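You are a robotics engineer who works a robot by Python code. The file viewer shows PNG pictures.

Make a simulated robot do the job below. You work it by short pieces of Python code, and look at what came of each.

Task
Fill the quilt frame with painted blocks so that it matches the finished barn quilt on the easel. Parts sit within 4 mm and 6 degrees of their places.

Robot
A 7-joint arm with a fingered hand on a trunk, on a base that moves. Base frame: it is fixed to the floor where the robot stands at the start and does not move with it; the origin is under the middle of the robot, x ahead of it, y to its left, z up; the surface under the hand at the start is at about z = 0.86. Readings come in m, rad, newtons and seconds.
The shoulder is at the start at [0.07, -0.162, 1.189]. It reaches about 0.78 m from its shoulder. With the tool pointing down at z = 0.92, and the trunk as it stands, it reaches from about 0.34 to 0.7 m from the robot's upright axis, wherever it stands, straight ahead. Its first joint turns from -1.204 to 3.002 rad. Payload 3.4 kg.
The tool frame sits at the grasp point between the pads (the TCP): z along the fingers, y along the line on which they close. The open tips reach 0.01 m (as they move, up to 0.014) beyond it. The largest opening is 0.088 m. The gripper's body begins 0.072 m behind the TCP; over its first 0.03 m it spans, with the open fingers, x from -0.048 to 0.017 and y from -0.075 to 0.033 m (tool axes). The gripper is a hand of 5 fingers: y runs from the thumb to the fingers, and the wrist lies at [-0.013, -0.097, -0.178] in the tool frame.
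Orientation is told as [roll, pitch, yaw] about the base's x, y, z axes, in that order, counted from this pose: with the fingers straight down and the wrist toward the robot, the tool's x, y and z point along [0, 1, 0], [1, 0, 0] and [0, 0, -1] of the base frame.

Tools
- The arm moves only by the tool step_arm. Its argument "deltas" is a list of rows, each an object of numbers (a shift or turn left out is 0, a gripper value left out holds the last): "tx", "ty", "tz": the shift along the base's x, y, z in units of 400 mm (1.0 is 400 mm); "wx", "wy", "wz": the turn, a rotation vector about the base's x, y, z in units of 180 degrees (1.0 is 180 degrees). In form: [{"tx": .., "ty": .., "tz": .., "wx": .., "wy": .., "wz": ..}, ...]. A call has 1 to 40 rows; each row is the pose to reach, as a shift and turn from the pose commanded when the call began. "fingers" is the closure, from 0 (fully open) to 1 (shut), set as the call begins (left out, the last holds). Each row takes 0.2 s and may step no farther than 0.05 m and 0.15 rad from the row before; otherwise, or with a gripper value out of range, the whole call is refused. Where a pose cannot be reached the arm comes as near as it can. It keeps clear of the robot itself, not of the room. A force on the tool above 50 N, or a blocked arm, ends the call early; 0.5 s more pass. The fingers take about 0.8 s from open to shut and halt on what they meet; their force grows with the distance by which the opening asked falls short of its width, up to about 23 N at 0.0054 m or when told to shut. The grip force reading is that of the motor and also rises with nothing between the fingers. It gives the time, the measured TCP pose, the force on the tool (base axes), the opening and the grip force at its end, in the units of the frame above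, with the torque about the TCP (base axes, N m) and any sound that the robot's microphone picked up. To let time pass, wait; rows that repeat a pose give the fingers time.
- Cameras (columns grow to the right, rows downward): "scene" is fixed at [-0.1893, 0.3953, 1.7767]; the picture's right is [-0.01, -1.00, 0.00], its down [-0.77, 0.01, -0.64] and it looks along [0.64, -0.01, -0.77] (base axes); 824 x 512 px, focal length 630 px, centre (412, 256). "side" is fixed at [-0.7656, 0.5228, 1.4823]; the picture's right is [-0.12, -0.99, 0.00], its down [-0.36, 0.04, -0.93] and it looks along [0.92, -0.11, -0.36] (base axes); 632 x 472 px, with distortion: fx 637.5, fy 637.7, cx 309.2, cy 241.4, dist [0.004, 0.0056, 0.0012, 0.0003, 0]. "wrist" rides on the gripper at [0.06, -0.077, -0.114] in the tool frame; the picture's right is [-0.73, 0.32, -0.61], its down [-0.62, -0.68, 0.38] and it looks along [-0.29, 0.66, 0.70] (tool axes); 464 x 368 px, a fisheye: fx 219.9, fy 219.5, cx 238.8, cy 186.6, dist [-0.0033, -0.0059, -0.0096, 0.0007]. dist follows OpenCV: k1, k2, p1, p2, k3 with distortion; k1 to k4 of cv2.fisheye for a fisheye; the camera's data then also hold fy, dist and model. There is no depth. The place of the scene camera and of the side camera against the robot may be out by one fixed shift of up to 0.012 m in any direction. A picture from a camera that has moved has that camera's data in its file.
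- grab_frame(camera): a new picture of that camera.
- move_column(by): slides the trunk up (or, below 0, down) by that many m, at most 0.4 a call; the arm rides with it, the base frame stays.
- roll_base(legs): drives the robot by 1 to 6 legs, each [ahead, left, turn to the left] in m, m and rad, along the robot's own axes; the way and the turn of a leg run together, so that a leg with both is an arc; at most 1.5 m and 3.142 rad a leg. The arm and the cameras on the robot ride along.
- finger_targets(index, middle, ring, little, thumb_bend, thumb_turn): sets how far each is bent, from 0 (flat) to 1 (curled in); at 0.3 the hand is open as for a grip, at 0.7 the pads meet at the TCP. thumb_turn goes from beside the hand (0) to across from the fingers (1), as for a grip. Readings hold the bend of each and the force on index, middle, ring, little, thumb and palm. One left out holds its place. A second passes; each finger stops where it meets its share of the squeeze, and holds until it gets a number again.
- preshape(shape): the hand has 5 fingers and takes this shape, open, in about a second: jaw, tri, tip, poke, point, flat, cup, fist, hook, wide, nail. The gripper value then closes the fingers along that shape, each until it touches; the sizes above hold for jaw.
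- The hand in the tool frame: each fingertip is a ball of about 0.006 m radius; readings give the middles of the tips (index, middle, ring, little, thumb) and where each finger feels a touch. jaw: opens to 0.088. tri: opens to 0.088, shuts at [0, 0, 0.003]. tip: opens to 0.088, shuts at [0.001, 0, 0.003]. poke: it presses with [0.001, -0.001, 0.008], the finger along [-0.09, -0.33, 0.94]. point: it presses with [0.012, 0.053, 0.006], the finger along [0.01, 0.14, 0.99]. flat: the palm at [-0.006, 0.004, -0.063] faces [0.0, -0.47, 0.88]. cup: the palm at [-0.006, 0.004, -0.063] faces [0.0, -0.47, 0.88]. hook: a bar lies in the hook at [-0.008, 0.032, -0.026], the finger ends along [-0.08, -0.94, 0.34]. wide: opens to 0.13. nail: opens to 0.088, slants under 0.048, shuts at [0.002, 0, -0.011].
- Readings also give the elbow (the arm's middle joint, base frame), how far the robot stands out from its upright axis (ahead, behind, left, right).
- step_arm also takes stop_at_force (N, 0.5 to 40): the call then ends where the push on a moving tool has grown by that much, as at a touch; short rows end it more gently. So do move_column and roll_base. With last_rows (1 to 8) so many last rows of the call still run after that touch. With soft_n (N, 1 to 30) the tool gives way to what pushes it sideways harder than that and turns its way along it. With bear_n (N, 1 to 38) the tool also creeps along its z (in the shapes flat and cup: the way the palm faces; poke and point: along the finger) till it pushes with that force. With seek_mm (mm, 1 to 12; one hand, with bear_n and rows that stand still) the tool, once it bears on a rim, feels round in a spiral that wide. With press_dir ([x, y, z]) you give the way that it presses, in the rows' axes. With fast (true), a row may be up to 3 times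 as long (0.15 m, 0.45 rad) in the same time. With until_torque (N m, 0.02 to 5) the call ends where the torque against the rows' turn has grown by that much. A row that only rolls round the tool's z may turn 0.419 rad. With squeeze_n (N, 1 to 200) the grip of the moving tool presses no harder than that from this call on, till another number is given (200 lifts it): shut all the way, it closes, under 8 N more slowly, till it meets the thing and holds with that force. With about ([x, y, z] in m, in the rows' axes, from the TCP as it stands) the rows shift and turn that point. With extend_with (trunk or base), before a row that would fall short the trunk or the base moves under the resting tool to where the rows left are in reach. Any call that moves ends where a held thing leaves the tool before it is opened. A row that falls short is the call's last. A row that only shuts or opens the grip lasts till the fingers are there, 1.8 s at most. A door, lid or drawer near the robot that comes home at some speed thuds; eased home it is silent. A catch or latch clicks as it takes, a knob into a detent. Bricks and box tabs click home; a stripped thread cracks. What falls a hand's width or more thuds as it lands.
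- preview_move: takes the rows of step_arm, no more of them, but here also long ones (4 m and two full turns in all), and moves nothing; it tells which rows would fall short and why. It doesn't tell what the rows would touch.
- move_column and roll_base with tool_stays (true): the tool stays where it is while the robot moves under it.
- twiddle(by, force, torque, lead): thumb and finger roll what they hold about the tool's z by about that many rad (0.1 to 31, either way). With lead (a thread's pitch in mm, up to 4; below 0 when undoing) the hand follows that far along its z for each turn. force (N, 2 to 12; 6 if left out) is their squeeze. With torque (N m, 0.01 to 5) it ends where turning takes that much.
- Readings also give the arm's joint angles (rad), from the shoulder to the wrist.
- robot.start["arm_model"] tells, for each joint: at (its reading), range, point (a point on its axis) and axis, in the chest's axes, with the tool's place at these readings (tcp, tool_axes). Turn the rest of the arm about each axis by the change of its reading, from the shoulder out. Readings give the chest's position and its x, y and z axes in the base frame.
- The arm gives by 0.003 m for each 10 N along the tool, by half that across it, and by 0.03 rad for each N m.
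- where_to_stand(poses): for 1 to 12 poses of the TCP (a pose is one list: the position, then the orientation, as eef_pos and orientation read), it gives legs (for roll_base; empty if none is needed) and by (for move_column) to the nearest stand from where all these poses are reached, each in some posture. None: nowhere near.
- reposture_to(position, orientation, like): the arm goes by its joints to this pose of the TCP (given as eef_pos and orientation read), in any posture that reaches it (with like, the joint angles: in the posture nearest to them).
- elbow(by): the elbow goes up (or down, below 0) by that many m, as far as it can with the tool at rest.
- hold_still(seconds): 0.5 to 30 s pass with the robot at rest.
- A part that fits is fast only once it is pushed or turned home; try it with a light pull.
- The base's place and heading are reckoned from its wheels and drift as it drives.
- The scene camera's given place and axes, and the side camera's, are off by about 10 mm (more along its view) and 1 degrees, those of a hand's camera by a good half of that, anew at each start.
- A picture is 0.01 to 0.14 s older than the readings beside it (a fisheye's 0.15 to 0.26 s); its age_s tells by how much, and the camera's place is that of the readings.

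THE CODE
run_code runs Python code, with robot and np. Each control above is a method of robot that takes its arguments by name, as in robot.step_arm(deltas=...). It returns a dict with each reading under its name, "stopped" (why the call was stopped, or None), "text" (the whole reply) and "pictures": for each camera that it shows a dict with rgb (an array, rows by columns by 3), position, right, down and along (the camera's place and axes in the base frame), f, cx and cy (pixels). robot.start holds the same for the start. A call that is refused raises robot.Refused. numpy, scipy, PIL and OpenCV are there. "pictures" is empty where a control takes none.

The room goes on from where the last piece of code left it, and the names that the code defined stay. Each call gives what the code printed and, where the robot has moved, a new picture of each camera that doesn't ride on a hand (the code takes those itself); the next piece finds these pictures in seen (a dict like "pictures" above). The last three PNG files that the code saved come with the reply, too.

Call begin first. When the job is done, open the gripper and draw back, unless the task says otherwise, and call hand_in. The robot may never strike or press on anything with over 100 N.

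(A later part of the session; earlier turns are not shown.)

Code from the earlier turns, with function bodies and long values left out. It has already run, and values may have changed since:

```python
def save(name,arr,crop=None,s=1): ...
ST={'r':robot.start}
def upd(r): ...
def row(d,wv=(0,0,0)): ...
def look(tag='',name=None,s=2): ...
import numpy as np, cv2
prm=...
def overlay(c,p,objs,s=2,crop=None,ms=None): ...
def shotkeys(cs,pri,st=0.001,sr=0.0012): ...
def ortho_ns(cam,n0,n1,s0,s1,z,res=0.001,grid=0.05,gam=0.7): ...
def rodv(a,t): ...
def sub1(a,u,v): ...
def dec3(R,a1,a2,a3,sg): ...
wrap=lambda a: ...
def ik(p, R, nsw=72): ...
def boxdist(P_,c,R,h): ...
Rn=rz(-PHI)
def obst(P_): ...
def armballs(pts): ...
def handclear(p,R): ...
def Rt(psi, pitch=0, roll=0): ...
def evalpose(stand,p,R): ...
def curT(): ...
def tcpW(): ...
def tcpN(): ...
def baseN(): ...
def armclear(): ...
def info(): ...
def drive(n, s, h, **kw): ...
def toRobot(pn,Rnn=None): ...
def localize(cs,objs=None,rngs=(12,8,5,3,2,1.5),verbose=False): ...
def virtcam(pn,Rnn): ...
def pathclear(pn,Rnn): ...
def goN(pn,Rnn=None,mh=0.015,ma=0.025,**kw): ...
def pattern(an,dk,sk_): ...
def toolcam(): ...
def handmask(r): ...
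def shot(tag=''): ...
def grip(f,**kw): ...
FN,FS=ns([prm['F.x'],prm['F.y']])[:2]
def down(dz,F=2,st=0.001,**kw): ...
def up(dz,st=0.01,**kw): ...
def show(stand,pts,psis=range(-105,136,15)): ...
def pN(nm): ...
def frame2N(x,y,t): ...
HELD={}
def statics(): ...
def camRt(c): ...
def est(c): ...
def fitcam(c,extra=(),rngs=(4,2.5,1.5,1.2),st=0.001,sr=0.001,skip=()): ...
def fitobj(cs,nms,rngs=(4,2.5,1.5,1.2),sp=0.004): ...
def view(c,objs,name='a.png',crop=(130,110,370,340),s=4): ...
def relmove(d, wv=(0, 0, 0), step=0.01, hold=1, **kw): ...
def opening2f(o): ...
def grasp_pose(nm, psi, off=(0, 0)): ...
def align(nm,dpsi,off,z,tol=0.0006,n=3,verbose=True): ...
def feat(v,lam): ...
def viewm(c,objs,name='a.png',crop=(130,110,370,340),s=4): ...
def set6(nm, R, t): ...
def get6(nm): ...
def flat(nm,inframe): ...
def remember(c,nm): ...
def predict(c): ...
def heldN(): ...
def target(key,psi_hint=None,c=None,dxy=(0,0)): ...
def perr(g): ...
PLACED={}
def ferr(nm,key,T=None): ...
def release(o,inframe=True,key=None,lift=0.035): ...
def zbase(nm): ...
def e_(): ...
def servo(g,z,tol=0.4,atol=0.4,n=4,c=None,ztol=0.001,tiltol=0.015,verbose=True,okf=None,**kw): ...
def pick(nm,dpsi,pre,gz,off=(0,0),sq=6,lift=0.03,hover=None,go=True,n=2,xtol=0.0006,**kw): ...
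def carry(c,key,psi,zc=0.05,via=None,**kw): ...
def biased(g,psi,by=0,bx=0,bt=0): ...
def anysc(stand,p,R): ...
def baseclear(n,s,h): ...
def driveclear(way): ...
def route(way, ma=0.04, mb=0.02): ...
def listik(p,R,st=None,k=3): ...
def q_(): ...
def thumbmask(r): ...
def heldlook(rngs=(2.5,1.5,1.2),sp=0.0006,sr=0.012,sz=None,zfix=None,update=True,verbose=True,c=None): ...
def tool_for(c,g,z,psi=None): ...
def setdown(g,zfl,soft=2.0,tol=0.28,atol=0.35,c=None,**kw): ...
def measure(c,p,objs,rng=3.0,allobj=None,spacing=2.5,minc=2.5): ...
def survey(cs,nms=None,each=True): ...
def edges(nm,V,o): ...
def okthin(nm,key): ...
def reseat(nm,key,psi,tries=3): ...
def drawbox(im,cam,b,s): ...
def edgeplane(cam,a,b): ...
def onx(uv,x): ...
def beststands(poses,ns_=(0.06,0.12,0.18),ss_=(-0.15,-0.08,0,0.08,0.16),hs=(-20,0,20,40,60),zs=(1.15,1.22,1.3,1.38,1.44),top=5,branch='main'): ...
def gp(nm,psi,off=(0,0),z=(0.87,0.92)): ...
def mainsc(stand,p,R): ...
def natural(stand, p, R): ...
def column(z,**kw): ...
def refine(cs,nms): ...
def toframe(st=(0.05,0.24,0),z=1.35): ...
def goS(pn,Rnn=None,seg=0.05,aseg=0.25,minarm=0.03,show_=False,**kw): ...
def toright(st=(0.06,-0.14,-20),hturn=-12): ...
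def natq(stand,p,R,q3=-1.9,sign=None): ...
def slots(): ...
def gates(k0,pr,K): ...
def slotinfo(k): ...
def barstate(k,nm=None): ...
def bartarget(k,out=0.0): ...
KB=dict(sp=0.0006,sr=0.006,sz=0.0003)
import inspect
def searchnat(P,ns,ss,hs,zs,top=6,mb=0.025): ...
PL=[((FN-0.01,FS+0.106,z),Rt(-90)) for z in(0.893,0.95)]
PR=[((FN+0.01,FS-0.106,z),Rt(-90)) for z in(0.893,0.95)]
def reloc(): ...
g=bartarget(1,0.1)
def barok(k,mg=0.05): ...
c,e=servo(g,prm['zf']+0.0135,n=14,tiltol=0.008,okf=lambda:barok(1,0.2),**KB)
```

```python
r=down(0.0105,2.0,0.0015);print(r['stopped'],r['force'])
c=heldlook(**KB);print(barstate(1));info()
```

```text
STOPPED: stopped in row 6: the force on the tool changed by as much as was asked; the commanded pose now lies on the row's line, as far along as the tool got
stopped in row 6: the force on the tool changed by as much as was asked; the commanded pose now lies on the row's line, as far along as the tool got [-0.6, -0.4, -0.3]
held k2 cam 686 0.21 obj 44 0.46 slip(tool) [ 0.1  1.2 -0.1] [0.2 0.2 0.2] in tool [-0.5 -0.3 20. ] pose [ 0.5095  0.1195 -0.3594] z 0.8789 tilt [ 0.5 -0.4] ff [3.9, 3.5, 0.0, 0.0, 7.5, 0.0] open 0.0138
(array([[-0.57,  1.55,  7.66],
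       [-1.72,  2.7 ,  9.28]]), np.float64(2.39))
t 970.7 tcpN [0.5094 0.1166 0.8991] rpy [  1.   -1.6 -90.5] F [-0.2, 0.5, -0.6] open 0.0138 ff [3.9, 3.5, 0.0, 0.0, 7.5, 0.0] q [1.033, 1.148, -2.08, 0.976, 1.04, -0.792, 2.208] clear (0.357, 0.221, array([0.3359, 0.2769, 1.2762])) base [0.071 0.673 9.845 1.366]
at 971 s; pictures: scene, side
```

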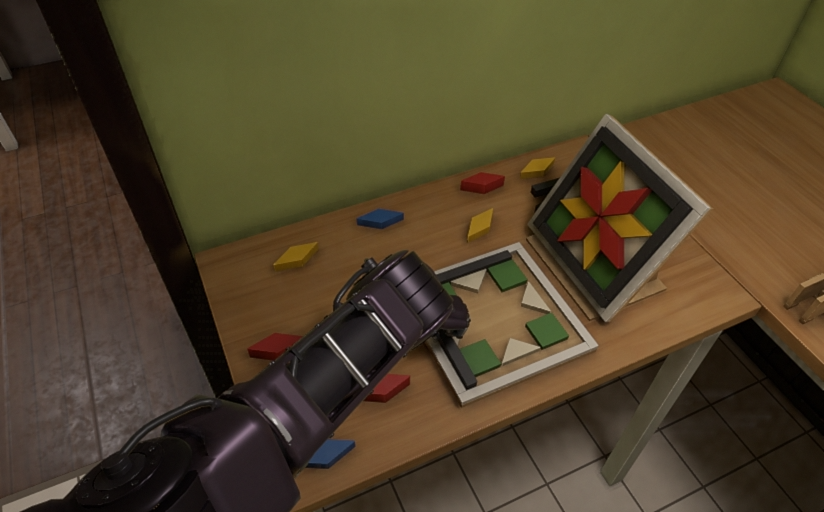

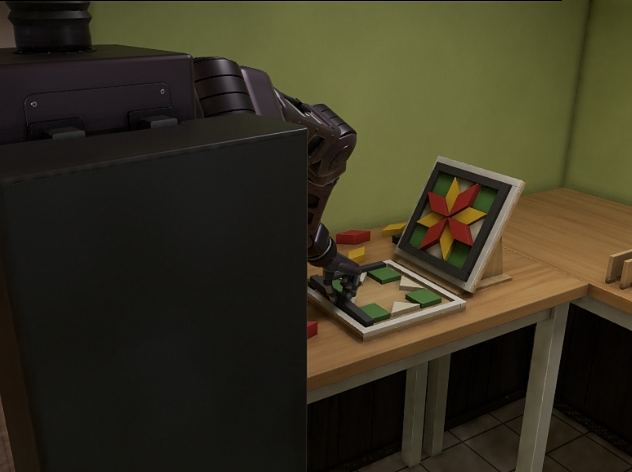

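```python
view(c,['k2','k1','g1','t1','g4'],crop=(80,90,350,320),s=3)
r=upd(robot.hold_still(seconds=1.0));print(r['mean force'],r.get('torque'))
```

```text
[-0.33, 0.21, -0.14] [0.03, 0.03, -0.02]
at 972 s; pictures: scene, side, a.png
```

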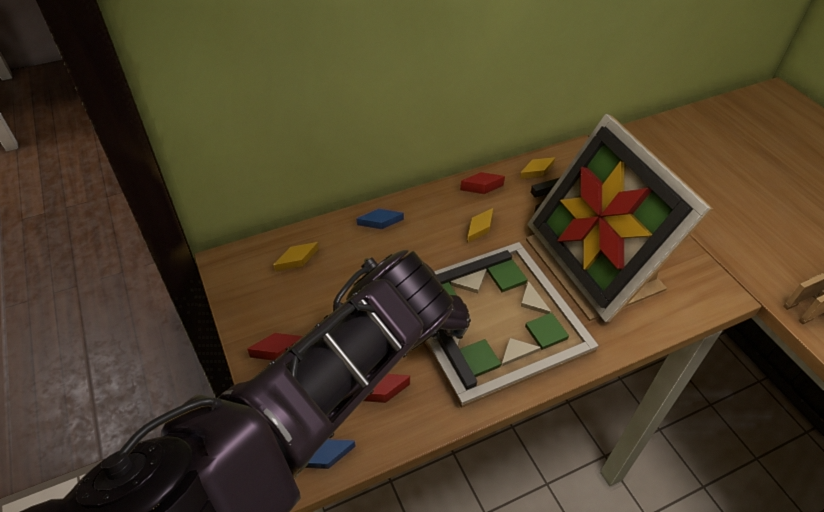

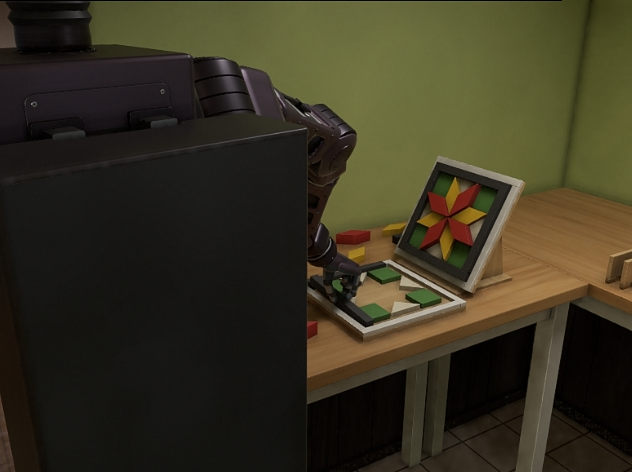

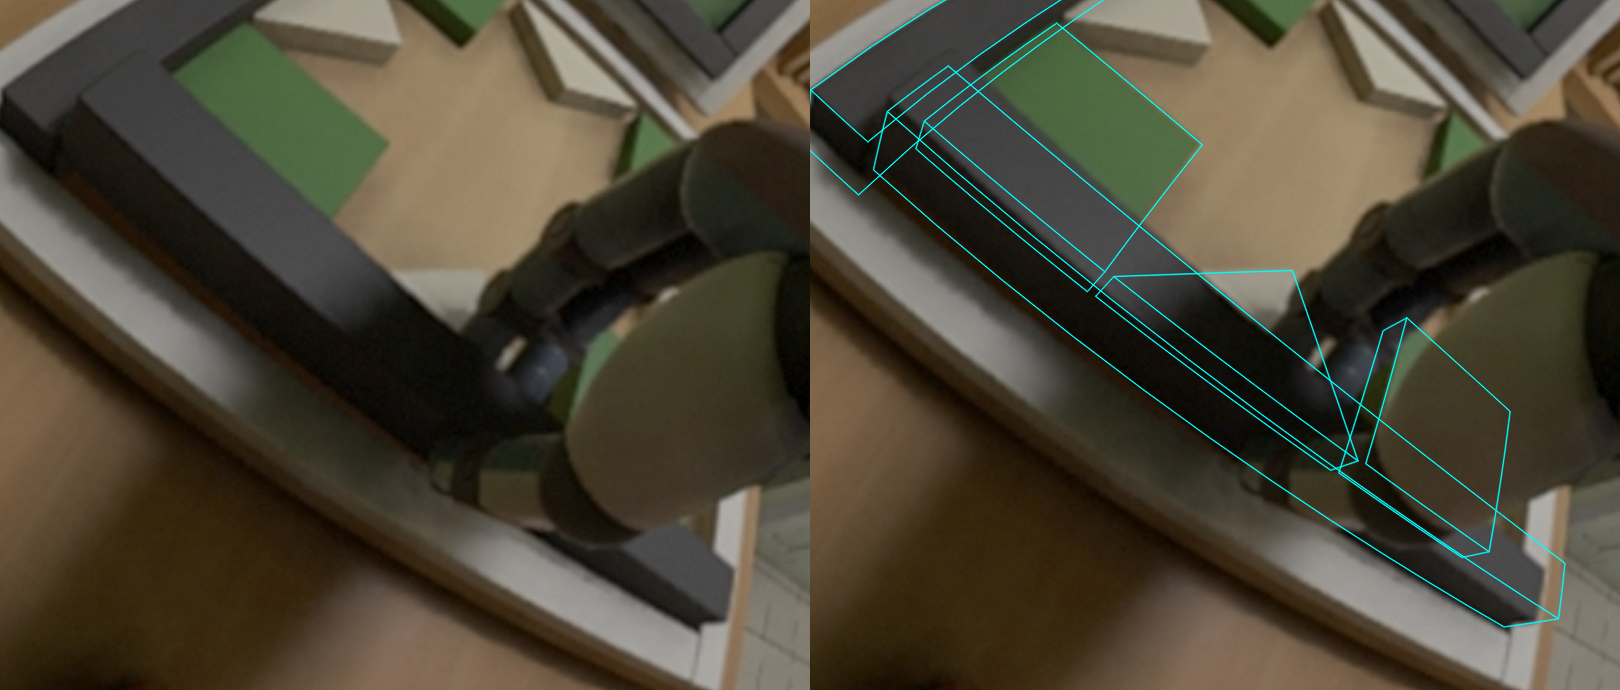

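```python
c=heldlook(rngs=(7,5,3,2,1.5,1.2),sp=0.002,sr=0.05,sz=0.002);print(barstate(1))
c=heldlook(sp=0.001,sr=0.02,sz=0.001);print(barstate(1))
view(c,['k2'],crop=(80,90,350,320),s=3)
```

```text
held k2 cam 687 0.2 obj 116 0.09 slip(tool) [ 1.  -1.2  0.3] [ 0.5  4.4 -0.6] in tool [ 0.5 -1.5 20.3] pose [0.5104 0.1204 0.4186] z 0.8787 tilt [ 0.8 -4.8] ff [4.1, 3.2, 0.0, 0.1, 7.5, 0.1] open 0.0127
(array([[-1.03,  2.01, -0.39],
       [ 0.54,  0.44, 17.04]]), np.float64(3.66))
held k2 cam 702 0.21 obj 118 0.11 slip(tool) [-0.1 -0.1 -0.1] [-0.2  0.1 -0.1] in tool [ 0.4 -1.6 20.2] pose [0.5103 0.1204 0.478 ] z 0.8788 tilt [ 0.7 -4.9] ff [4.3, 3.2, 0.1, 0.1, 7.4, 0.1] open 0.0127
(array([[-1.13,  2.1 , -0.53],
       [ 0.68,  0.3 , 17.36]]), np.float64(3.59))
at 973 s; pictures: scene, side, a.png
```

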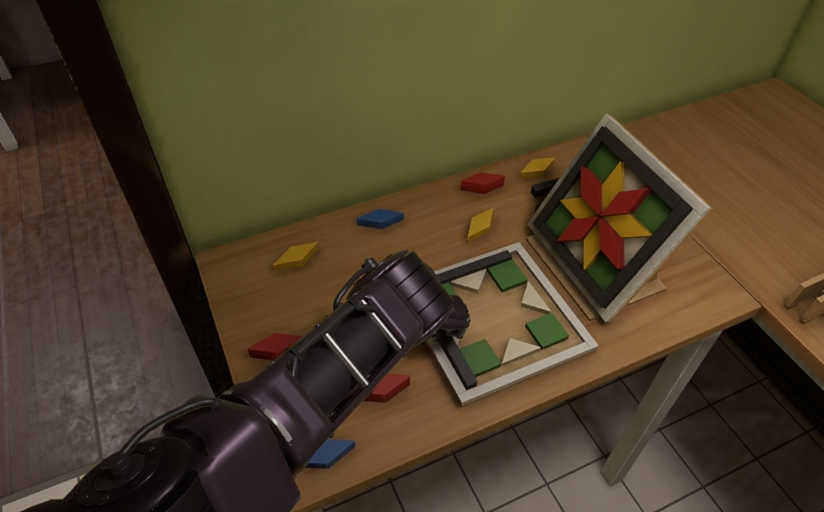

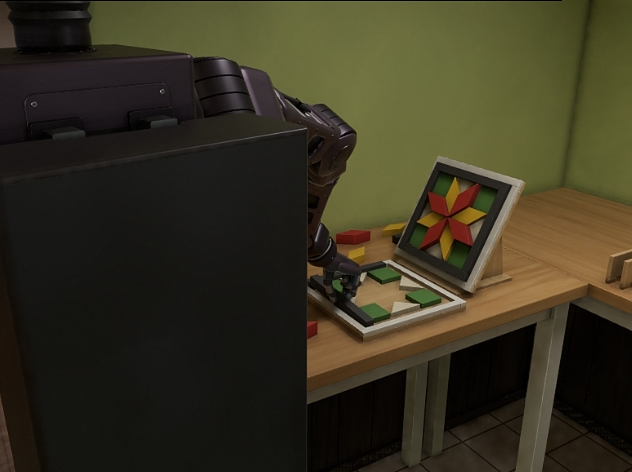

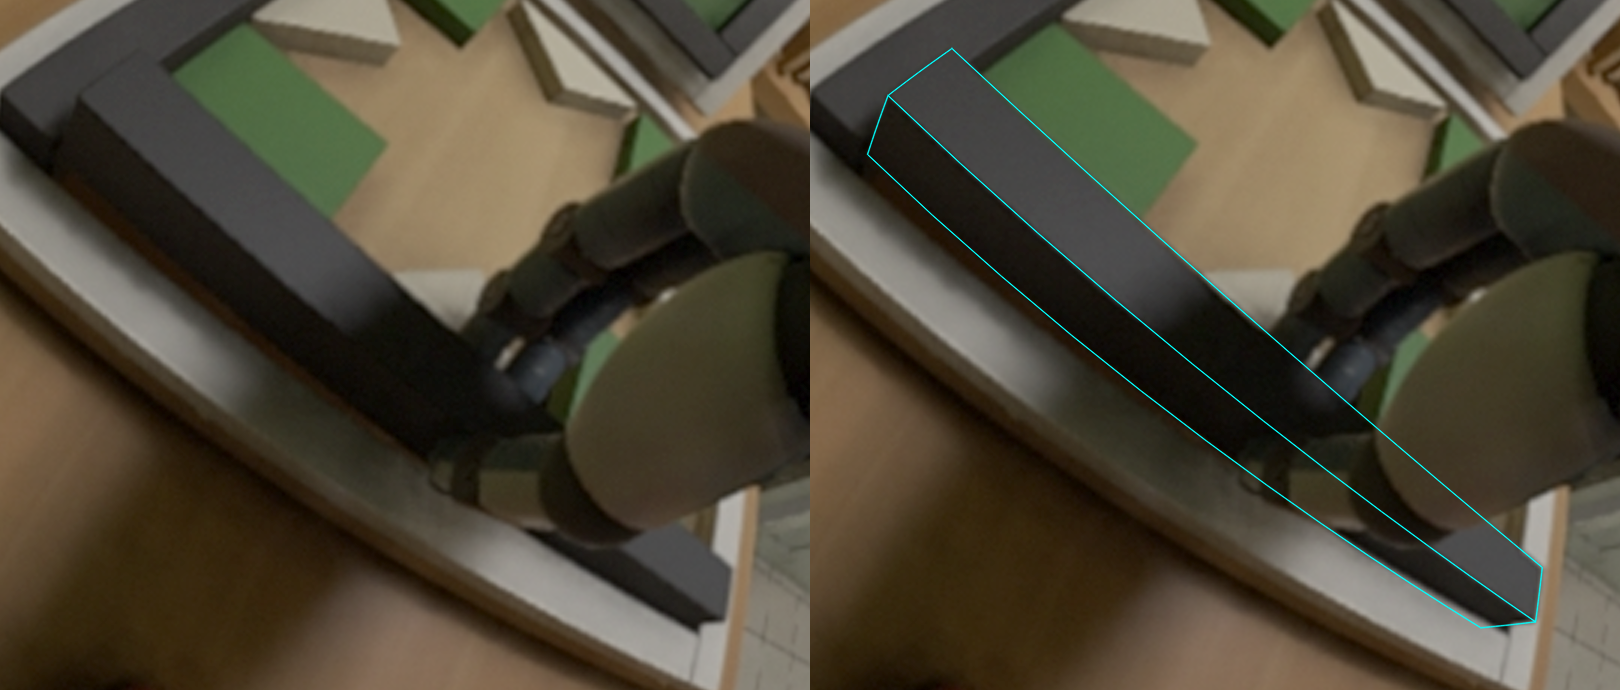

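```python
KB2=dict(rngs=(5,3,2,1.5,1.2),sp=0.001,sr=0.04,sz=0.0006)
relmove([0,0.001,0.0]);c=heldlook(**KB2);print(barstate(1),ST['r'].get('mean force'))
r=down(0.003,2.0,0.0015);print(r['stopped'],r['force'])
c=heldlook(**KB2);print(barstate(1));info()
view(c,['k2'],crop=(80,90,350,320),s=3)
```

```text
held k2 cam 687 0.2 obj 119 0.08 slip(tool) [-0.  -0.   0.1] [ 0.2 -0.1  0. ] in tool [ 0.4 -1.6 20.3] pose [0.5101 0.1217 0.447 ] z 0.8786 tilt [ 0.9 -4.7] ff [4.3, 3.3, 0.1, 0.0, 7.2, 0.0] open 0.0128
(array([[ 0.24,  0.74, -0.33],
       [ 1.91, -0.93, 16.79]]), np.float64(3.36)) [-0.08, -0.39, -0.5]
None [0.8, -0.5, -0.5]
held k2 cam 710 0.2 obj 103 0.13 slip(tool) [-0.   0.4 -0.5] [-2.6 -2.2  0.4] in tool [ 0.3 -1.3 19.8] pose [0.5094 0.1215 0.0771] z 0.8753 tilt [-1.7 -2.5] ff [4.3, 4.3, 0.1, 0.1, 7.5, 0.0] open 0.0138
(array([[ 0.58,  0.4 ,  0.22],
       [ 1.17, -0.19,  9.52]]), np.float64(2.48))
t 975.0 tcpN [0.5095 0.1189 0.8953] rpy [  0.9  -1.6 -90.6] F [0.7, 0.1, -0.1] open 0.0138 ff [4.3, 4.3, 0.1, 0.1, 7.5, 0.0] q [1.023, 1.141, -2.079, 0.972, 1.037, -0.791, 2.218] clear (0.358, 0.223, array([0.3365, 0.2777, 1.2739])) base [0.071 0.673 9.845 1.366]
at 975 s; pictures: scene, side, a.png
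```

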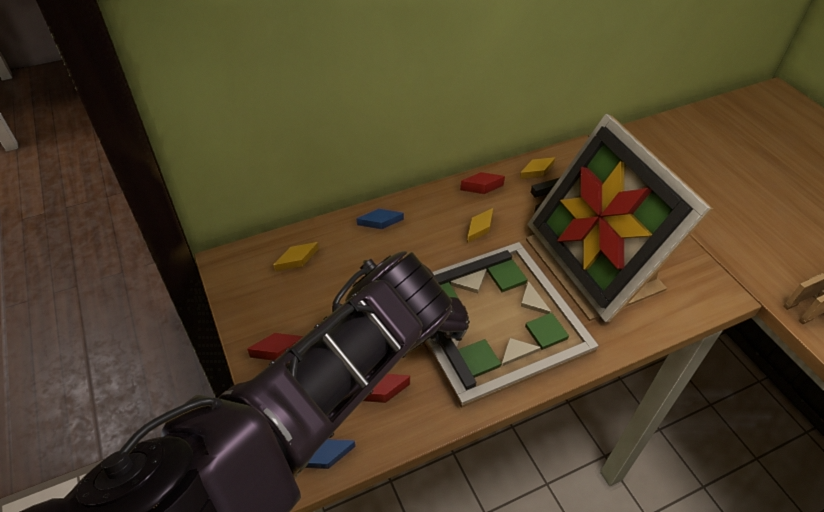

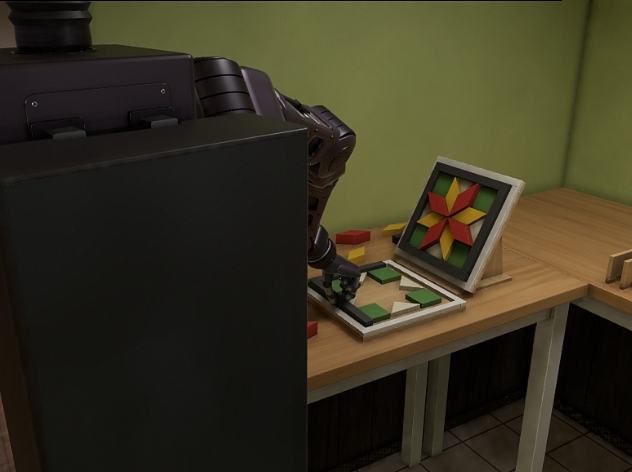

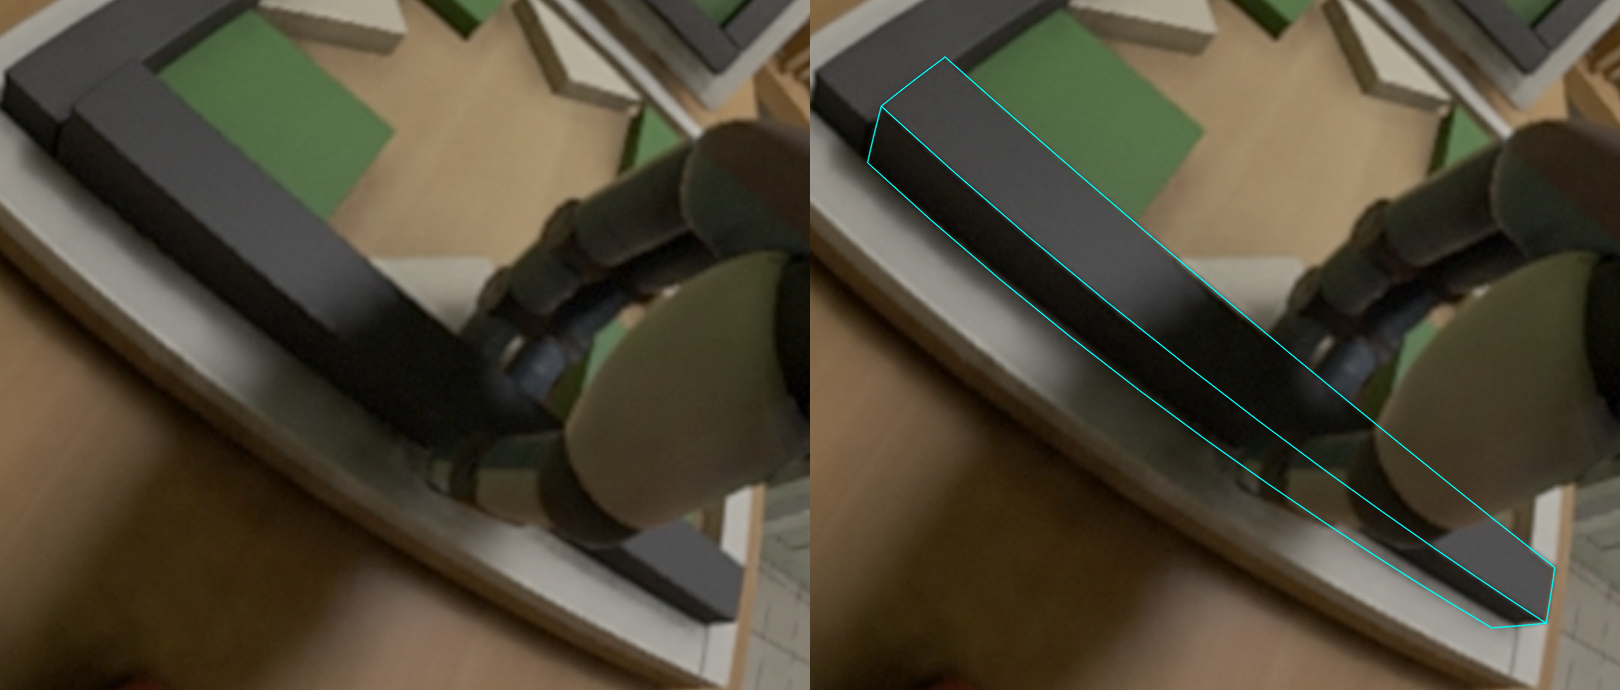

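```python
r=upd(robot.step_arm(deltas=[row(Rn.T@np.array([0,-0.0002,-0.0008])),row(Rn.T@np.array([0,-0.0004,-0.0017]))],stop_at_force=2.0)) if False else down(0.0017,2.0,0.001)
print(r['stopped'],r['force'])
c=heldlook(**KB2);print(barstate(1));info()
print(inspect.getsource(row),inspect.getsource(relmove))
```

```text
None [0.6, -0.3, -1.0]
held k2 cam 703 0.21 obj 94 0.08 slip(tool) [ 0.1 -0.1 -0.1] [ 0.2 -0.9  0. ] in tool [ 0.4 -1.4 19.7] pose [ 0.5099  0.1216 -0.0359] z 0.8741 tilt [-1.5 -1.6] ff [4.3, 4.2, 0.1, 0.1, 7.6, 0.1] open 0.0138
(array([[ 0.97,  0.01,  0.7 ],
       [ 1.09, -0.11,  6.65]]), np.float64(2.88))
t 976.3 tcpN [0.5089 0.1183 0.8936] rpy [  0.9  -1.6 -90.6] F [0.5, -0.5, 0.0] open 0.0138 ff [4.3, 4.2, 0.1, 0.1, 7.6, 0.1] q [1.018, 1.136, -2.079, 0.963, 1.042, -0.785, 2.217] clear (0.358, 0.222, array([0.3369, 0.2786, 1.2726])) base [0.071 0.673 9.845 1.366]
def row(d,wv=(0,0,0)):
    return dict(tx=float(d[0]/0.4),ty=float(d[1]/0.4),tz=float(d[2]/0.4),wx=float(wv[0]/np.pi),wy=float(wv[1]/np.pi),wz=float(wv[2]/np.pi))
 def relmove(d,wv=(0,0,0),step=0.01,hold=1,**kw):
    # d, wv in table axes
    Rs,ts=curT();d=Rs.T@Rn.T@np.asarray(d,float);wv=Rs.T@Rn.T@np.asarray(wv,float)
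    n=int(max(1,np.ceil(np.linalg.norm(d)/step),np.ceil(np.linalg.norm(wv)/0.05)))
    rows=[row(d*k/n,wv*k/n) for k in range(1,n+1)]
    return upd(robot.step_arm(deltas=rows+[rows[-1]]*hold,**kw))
at 976 s; pictures: scene, side
```

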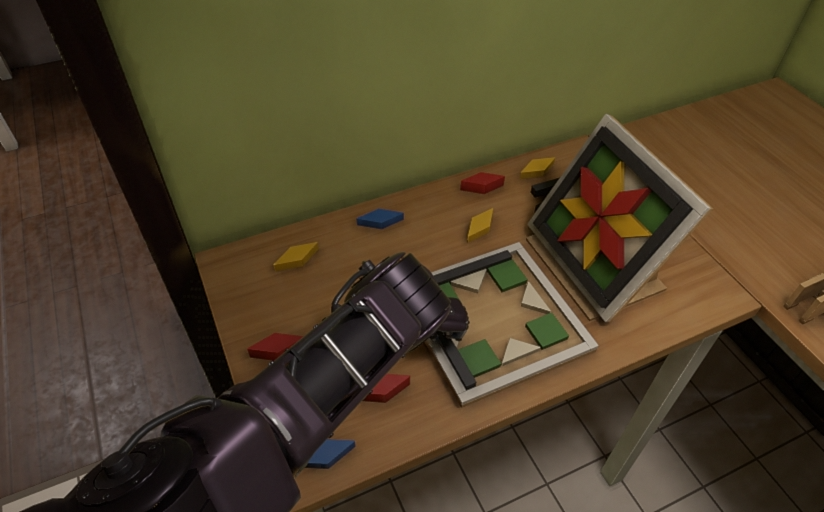

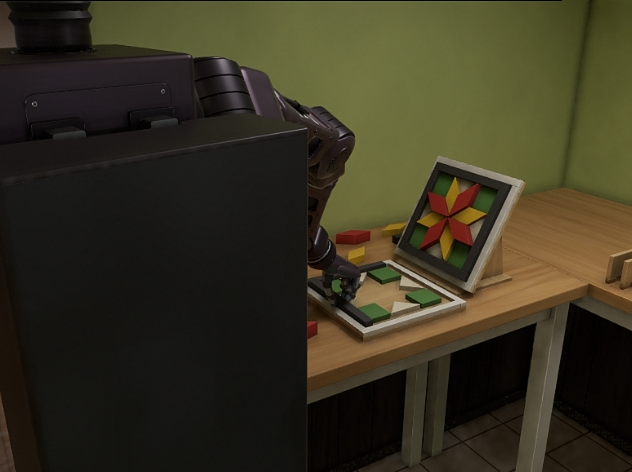

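```python
grip(1.0,squeeze_n=3.0);upd(robot.hold_still(seconds=0.6))
c=heldlook(**KB2);print(barstate(1))
c2=release(0.026,key=('k',1))
print(barstate(1,'k2'))
up(0.03,0.015);c3=look('s')
survey([c2,c3],each=False)
view(c3,list(PLACED),crop=(60,40,440,340),s=2)
```

```text
held k2 cam 697 0.21 obj 91 0.09 slip(tool) [-0.  -0.1  0. ] [ 0.3 -0.  -0. ] in tool [ 0.4 -1.4 19.7] pose [ 0.51    0.1218 -0.0277] z 0.874 tilt [-1.2 -1.6] ff [2.0, 1.6, 0.0, 0.1, 3.1, 0.0] open 0.0152
(array([[ 1.08, -0.1 ,  0.68],
       [ 1.21, -0.23,  6.59]]), np.float64(2.94))
  released ff [0.0, 0.0, 0.1, 0.0, 0.1, 0.0] open 0.0255
  shift on release [ 1.34 -0.36 -0.23] after lift [ 1.32 -0.29 -0.18] 99 0.09
  error [ 2.38  0.58 -0.16]
(array([[ 1.14, -0.17,  0.  ],
       [ 0.57,  0.41,  0.  ]]), np.float64(4.2))
g1 ('g', 0) [ 0.28  0.11 -0.23] sd [0.12 0.15]
t1 ('t', 1) [ 0.38 -0.77  0.36] sd [0.22 0.24]
t2 ('t', 0) [ 0.44 -0.74 -0.22] sd [0.17 0.23]
g2 ('g', 3) [ 0.99 -1.46  0.29] sd [0.26 0.34]
g3 ('g', 2) [ 0.3  -1.11 -0.  ] sd [0.84 1.44]
g4 ('g', 1) [-0.21 -0.97 -0.03] sd [0.33 0.4 ]
t3 ('t', 2) [0.08 0.4  0.23] sd [2.   1.98]
t4 ('t', 3) [-0.74 -1.03 -0.21] sd [0.41 0.42]
k1 ('k', 0) [ 0.42  0.88 -0.09] sd [0.11 0.16]
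k2 ('k', 1) [ 2.61  0.15 -0.17] sd [0.15 0.11]
at 984 s; pictures: scene, side, a.png
```

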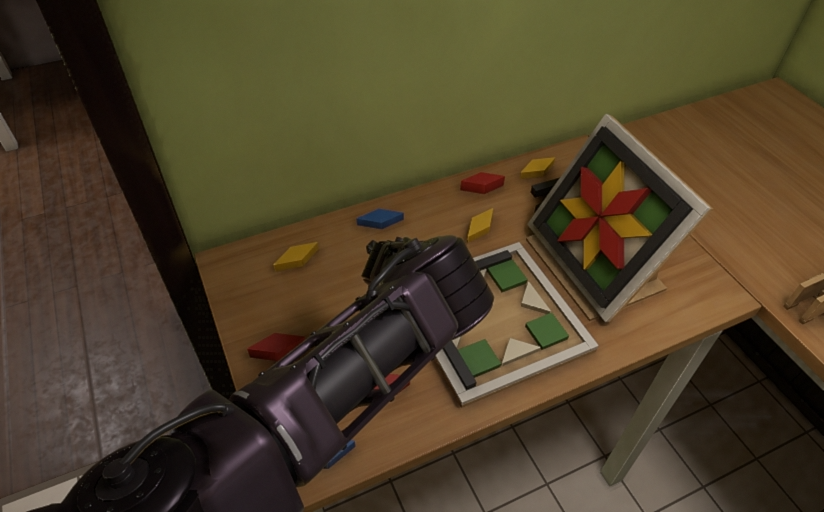

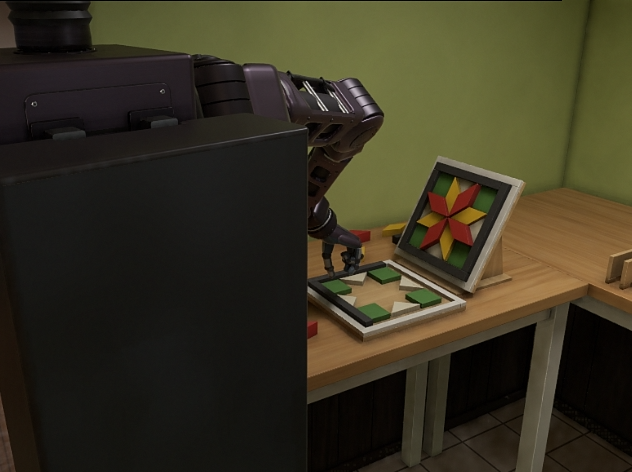

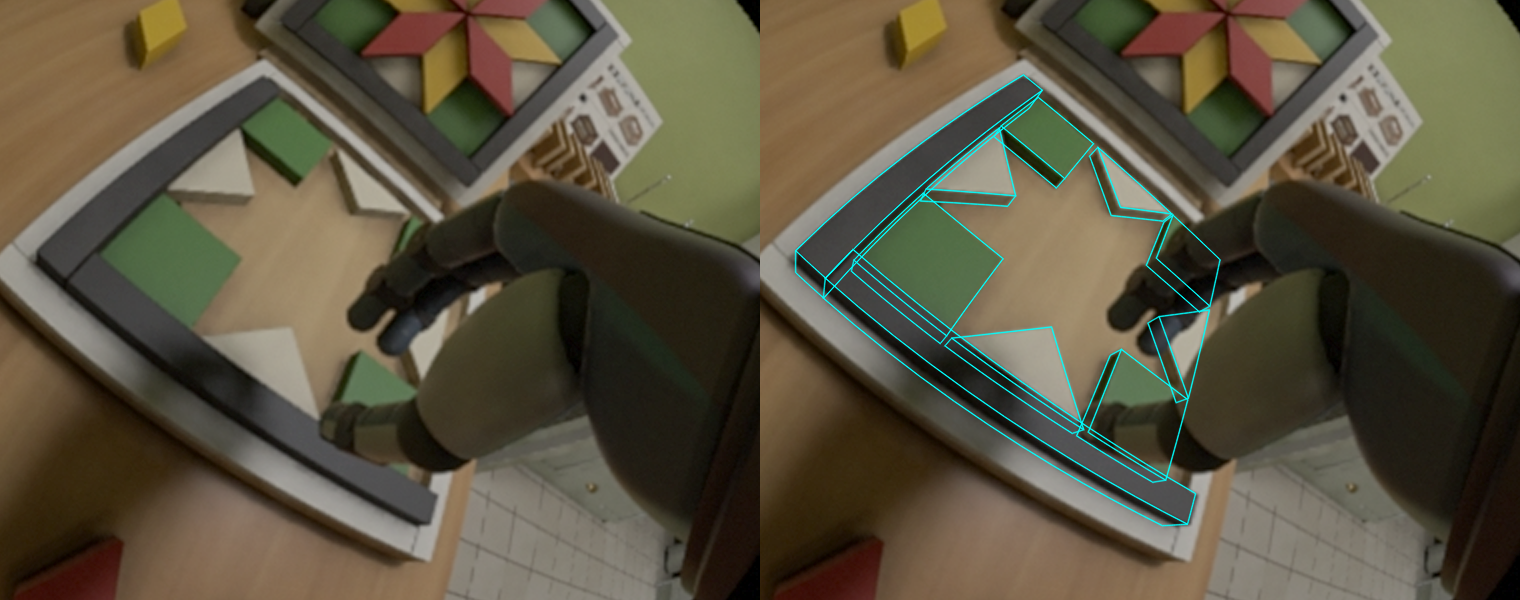

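```python
c=pick('k2',-90,0.027,0.0234,sq=4,lift=0,go=True)
def lookflat(nm):
    c=look('f');fitcam(c,extra=[nm]);o=fitobj([c],[nm],rngs=(3,2,1.5,1.2));return c,o
for i in range(5):
    e=ferr('k2',('k',1));print(np.round(e,2),barstate(1,'k2')[1])
    if abs(e[0])<0.5: break
    relmove([-e[0]*1e-3,0,0],step=0.001);c,o=lookflat('k2')
remember(c,'k2');c2=release(0.027,key=('k',1));print(barstate(1,'k2'))
```

```text
aligned [ 0.2 -0.   0.4] [-0.2 -0.  -0.2]
  at grasp 1 [-0.1  0.5  0.3] ff [0.1, 0.0, 0.1, 0.0, 0.0, 0.0]
  closed 0.0139 [2.0, 2.5, 0.0, 0.1, 4.2, 0.0] moved [ 0. -0.  0.] 85 0.08 touch [[0.0071, 0.0087, 0.0044], [-0.0077, 0.0088, 0.0034], None, None, [-0.0007, -0.0103, 0.0035]]
[ 2.5   0.16 -0.17] 4.32
[ 2.47 -0.08 -0.22] 4.28
[ 2.42 -0.09 -0.22] 4.24
[ 2.4  -0.74 -0.46] 4.17
[ 2.35 -0.7  -0.41] 4.14
  released ff [0.0, 0.1, 0.0, 0.0, 0.0, 0.0] open 0.0251
  shift on release [-0.06  0.67  0.34] after lift [-0.04  0.73  0.28] 102 0.1
  error [ 2.41 -0.15 -0.23]
(array([[1.08, 0.43, 0.  ],
       [0.25, 1.26, 0.  ]]), np.float64(4.22))
at 1005 s; pictures: scene, side
```

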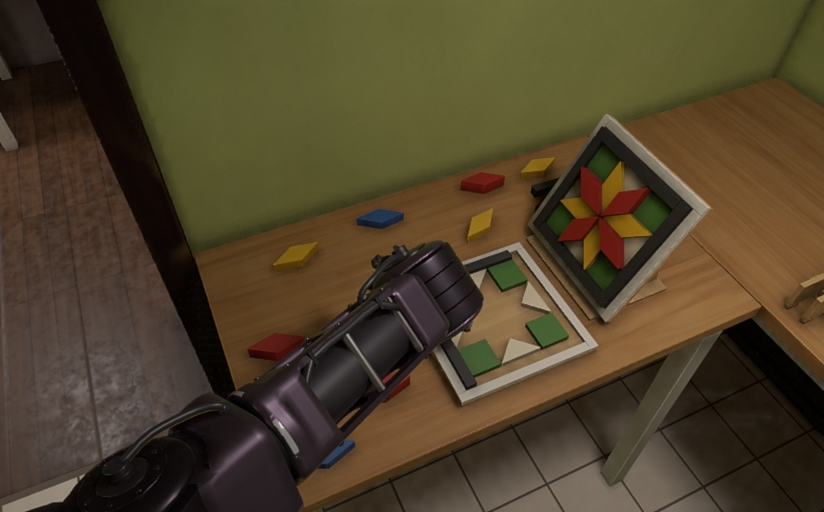

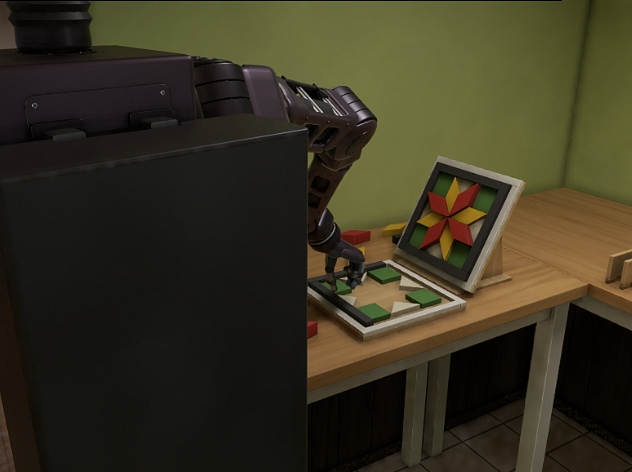

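```python
info()
goS((FN-0.12,FS+0.09,0.94),Rt(-90));c3=look('s');fitcam(c3)
goS((FN-0.10,FS+0.10,0.94),Rt(-45));c4=look('s');fitcam(c4)
survey([c2,c3,c4],each=False)
a=view(c3,['Fi','k2','g4','t1'],name=None,crop=(80,90,330,320),s=3);b=view(c4,['Fi','k2','g4','t1'],name=None,crop=(80,90,330,320),s=3)
save('a.png',np.vstack([np.hstack([overlay(c3,prm,[],3,(80,90,330,320)),a]),np.hstack([overlay(c4,prm,[],3,(80,90,330,320)),b])]))
```

```text
t 1005.0 tcpN [0.4995 0.119  0.9296] rpy [ -0.1   0.1 -90.2] F [-0.3, 0.8, 0.0] open 0.0251 ff [0.0, 0.1, 0.1, 0.0, 0.1, 0.1] q [1.133, 1.278, -2.063, 1.15, 1.005, -0.874, 2.155] clear (0.365, 0.23, array([0.315 , 0.256 , 1.3027])) base [0.071 0.673 9.845 1.364]
   [ 1.06  1.55 -2.07  1.49  0.76 -0.86  2.35] (0.373, 0.222, array([0.2422, 0.2229, 1.3362]))
   [ 0.99  1.64 -2.1   1.49  0.08 -0.39  2.3 ] (0.36, 0.233, array([0.2183, 0.2168, 1.3481]))
g1 ('g', 0) [ 0.26 -0.3  -0.26] sd [0.12 0.14]
t1 ('t', 1) [ 0.29 -0.67 -0.07] sd [0.19 0.22]
t2 ('t', 0) [ 0.45 -0.44 -0.1 ] sd [0.15 0.22]
g2 ('g', 3) [ 0.91 -1.26  0.49] sd [0.3  0.32]
g3 ('g', 2) [ 0.23 -1.22  0.04] sd [0.42 0.41]
g4 ('g', 1) [-0.29 -1.02  0.46] sd [0.16 0.17]
t3 ('t', 2) [0.45 0.23 0.71] sd [0.25 0.41]
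t4 ('t', 3) [-0.99 -0.7  -0.01] sd [0.37 0.38]
k1 ('k', 0) [ 0.11  0.97 -0.15] sd [0.12 0.18]
k2 ('k', 1) [ 2.33 -0.01 -0.25] sd [0.19 0.11]
at 1013 s; pictures: scene, side, a.png
```

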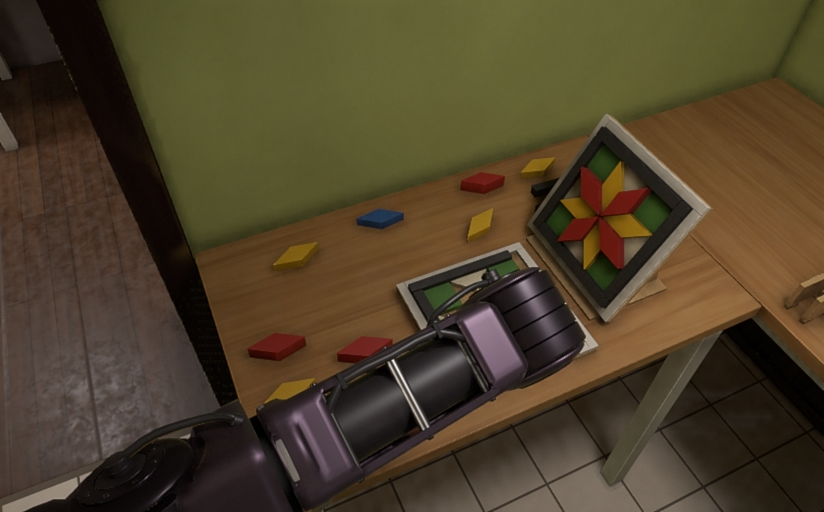

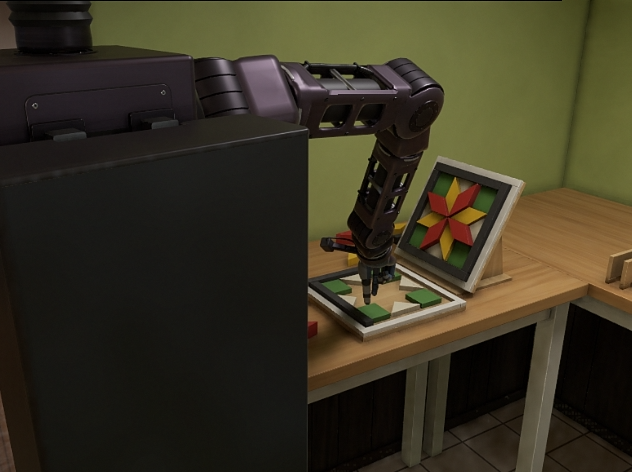

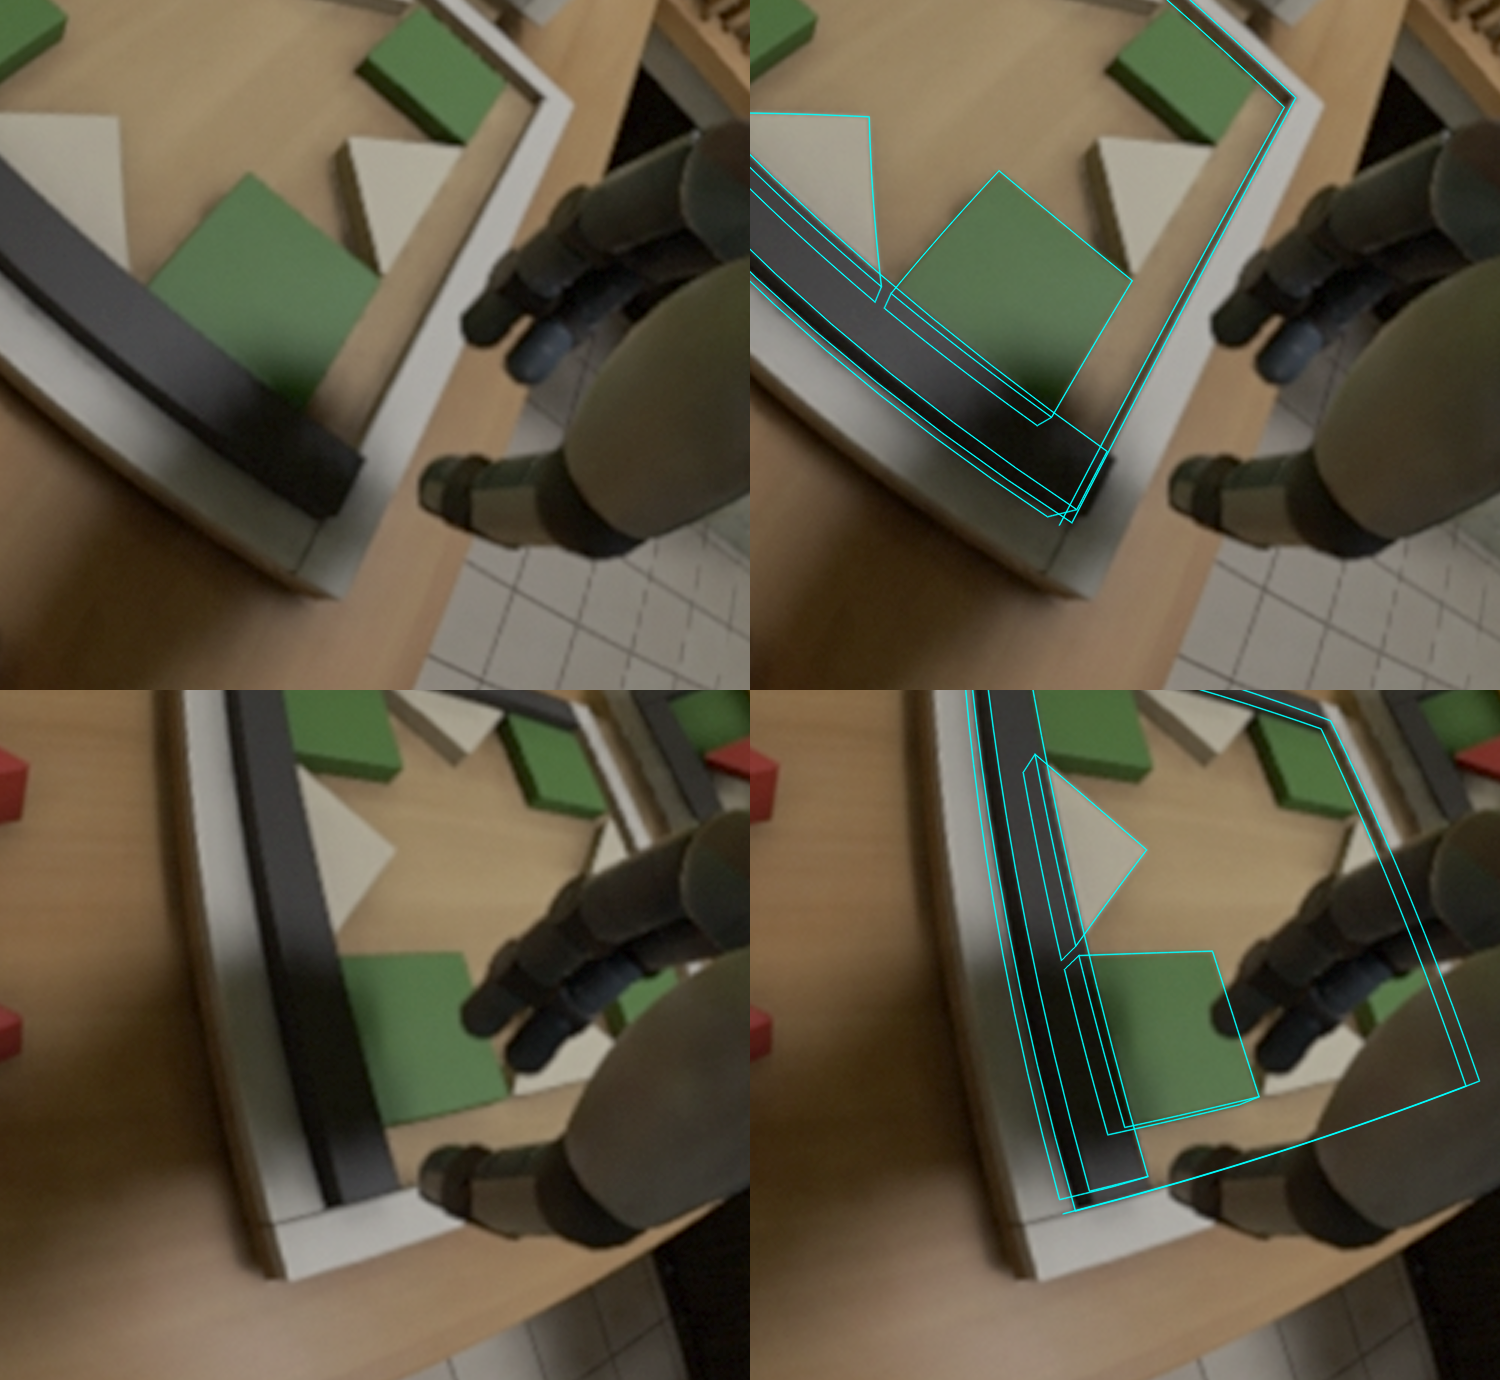

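```python
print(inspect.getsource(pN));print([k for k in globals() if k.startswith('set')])
def shiftN(nm,dn,ds=0):
    d=Rn.T@np.array([dn,ds,0]);prm[nm+'.x']+=d[0];prm[nm+'.y']+=d[1]
shiftN('k2',-0.004);o=fitobj([c3,c4],['k2'],rngs=(1.5,1.2));print(ferr('k2',('k',1)),barstate(1,'k2'),o['med'])
goS((FN+0.07,FS+0.07,0.94),Rt(-45));c5=look('s');fitcam(c5,extra=['k2'])
view(c5,['k2','k1'],crop=(110,90,300,280),s=4)
```

```text
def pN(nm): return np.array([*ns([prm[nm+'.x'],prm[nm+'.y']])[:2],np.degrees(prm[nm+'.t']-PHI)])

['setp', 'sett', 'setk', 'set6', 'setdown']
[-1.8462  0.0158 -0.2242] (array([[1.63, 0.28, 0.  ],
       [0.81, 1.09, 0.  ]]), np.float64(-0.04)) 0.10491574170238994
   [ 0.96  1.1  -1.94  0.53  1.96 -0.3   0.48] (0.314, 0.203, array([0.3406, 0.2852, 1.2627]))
at 1018 s; pictures: scene, side, a.png
```

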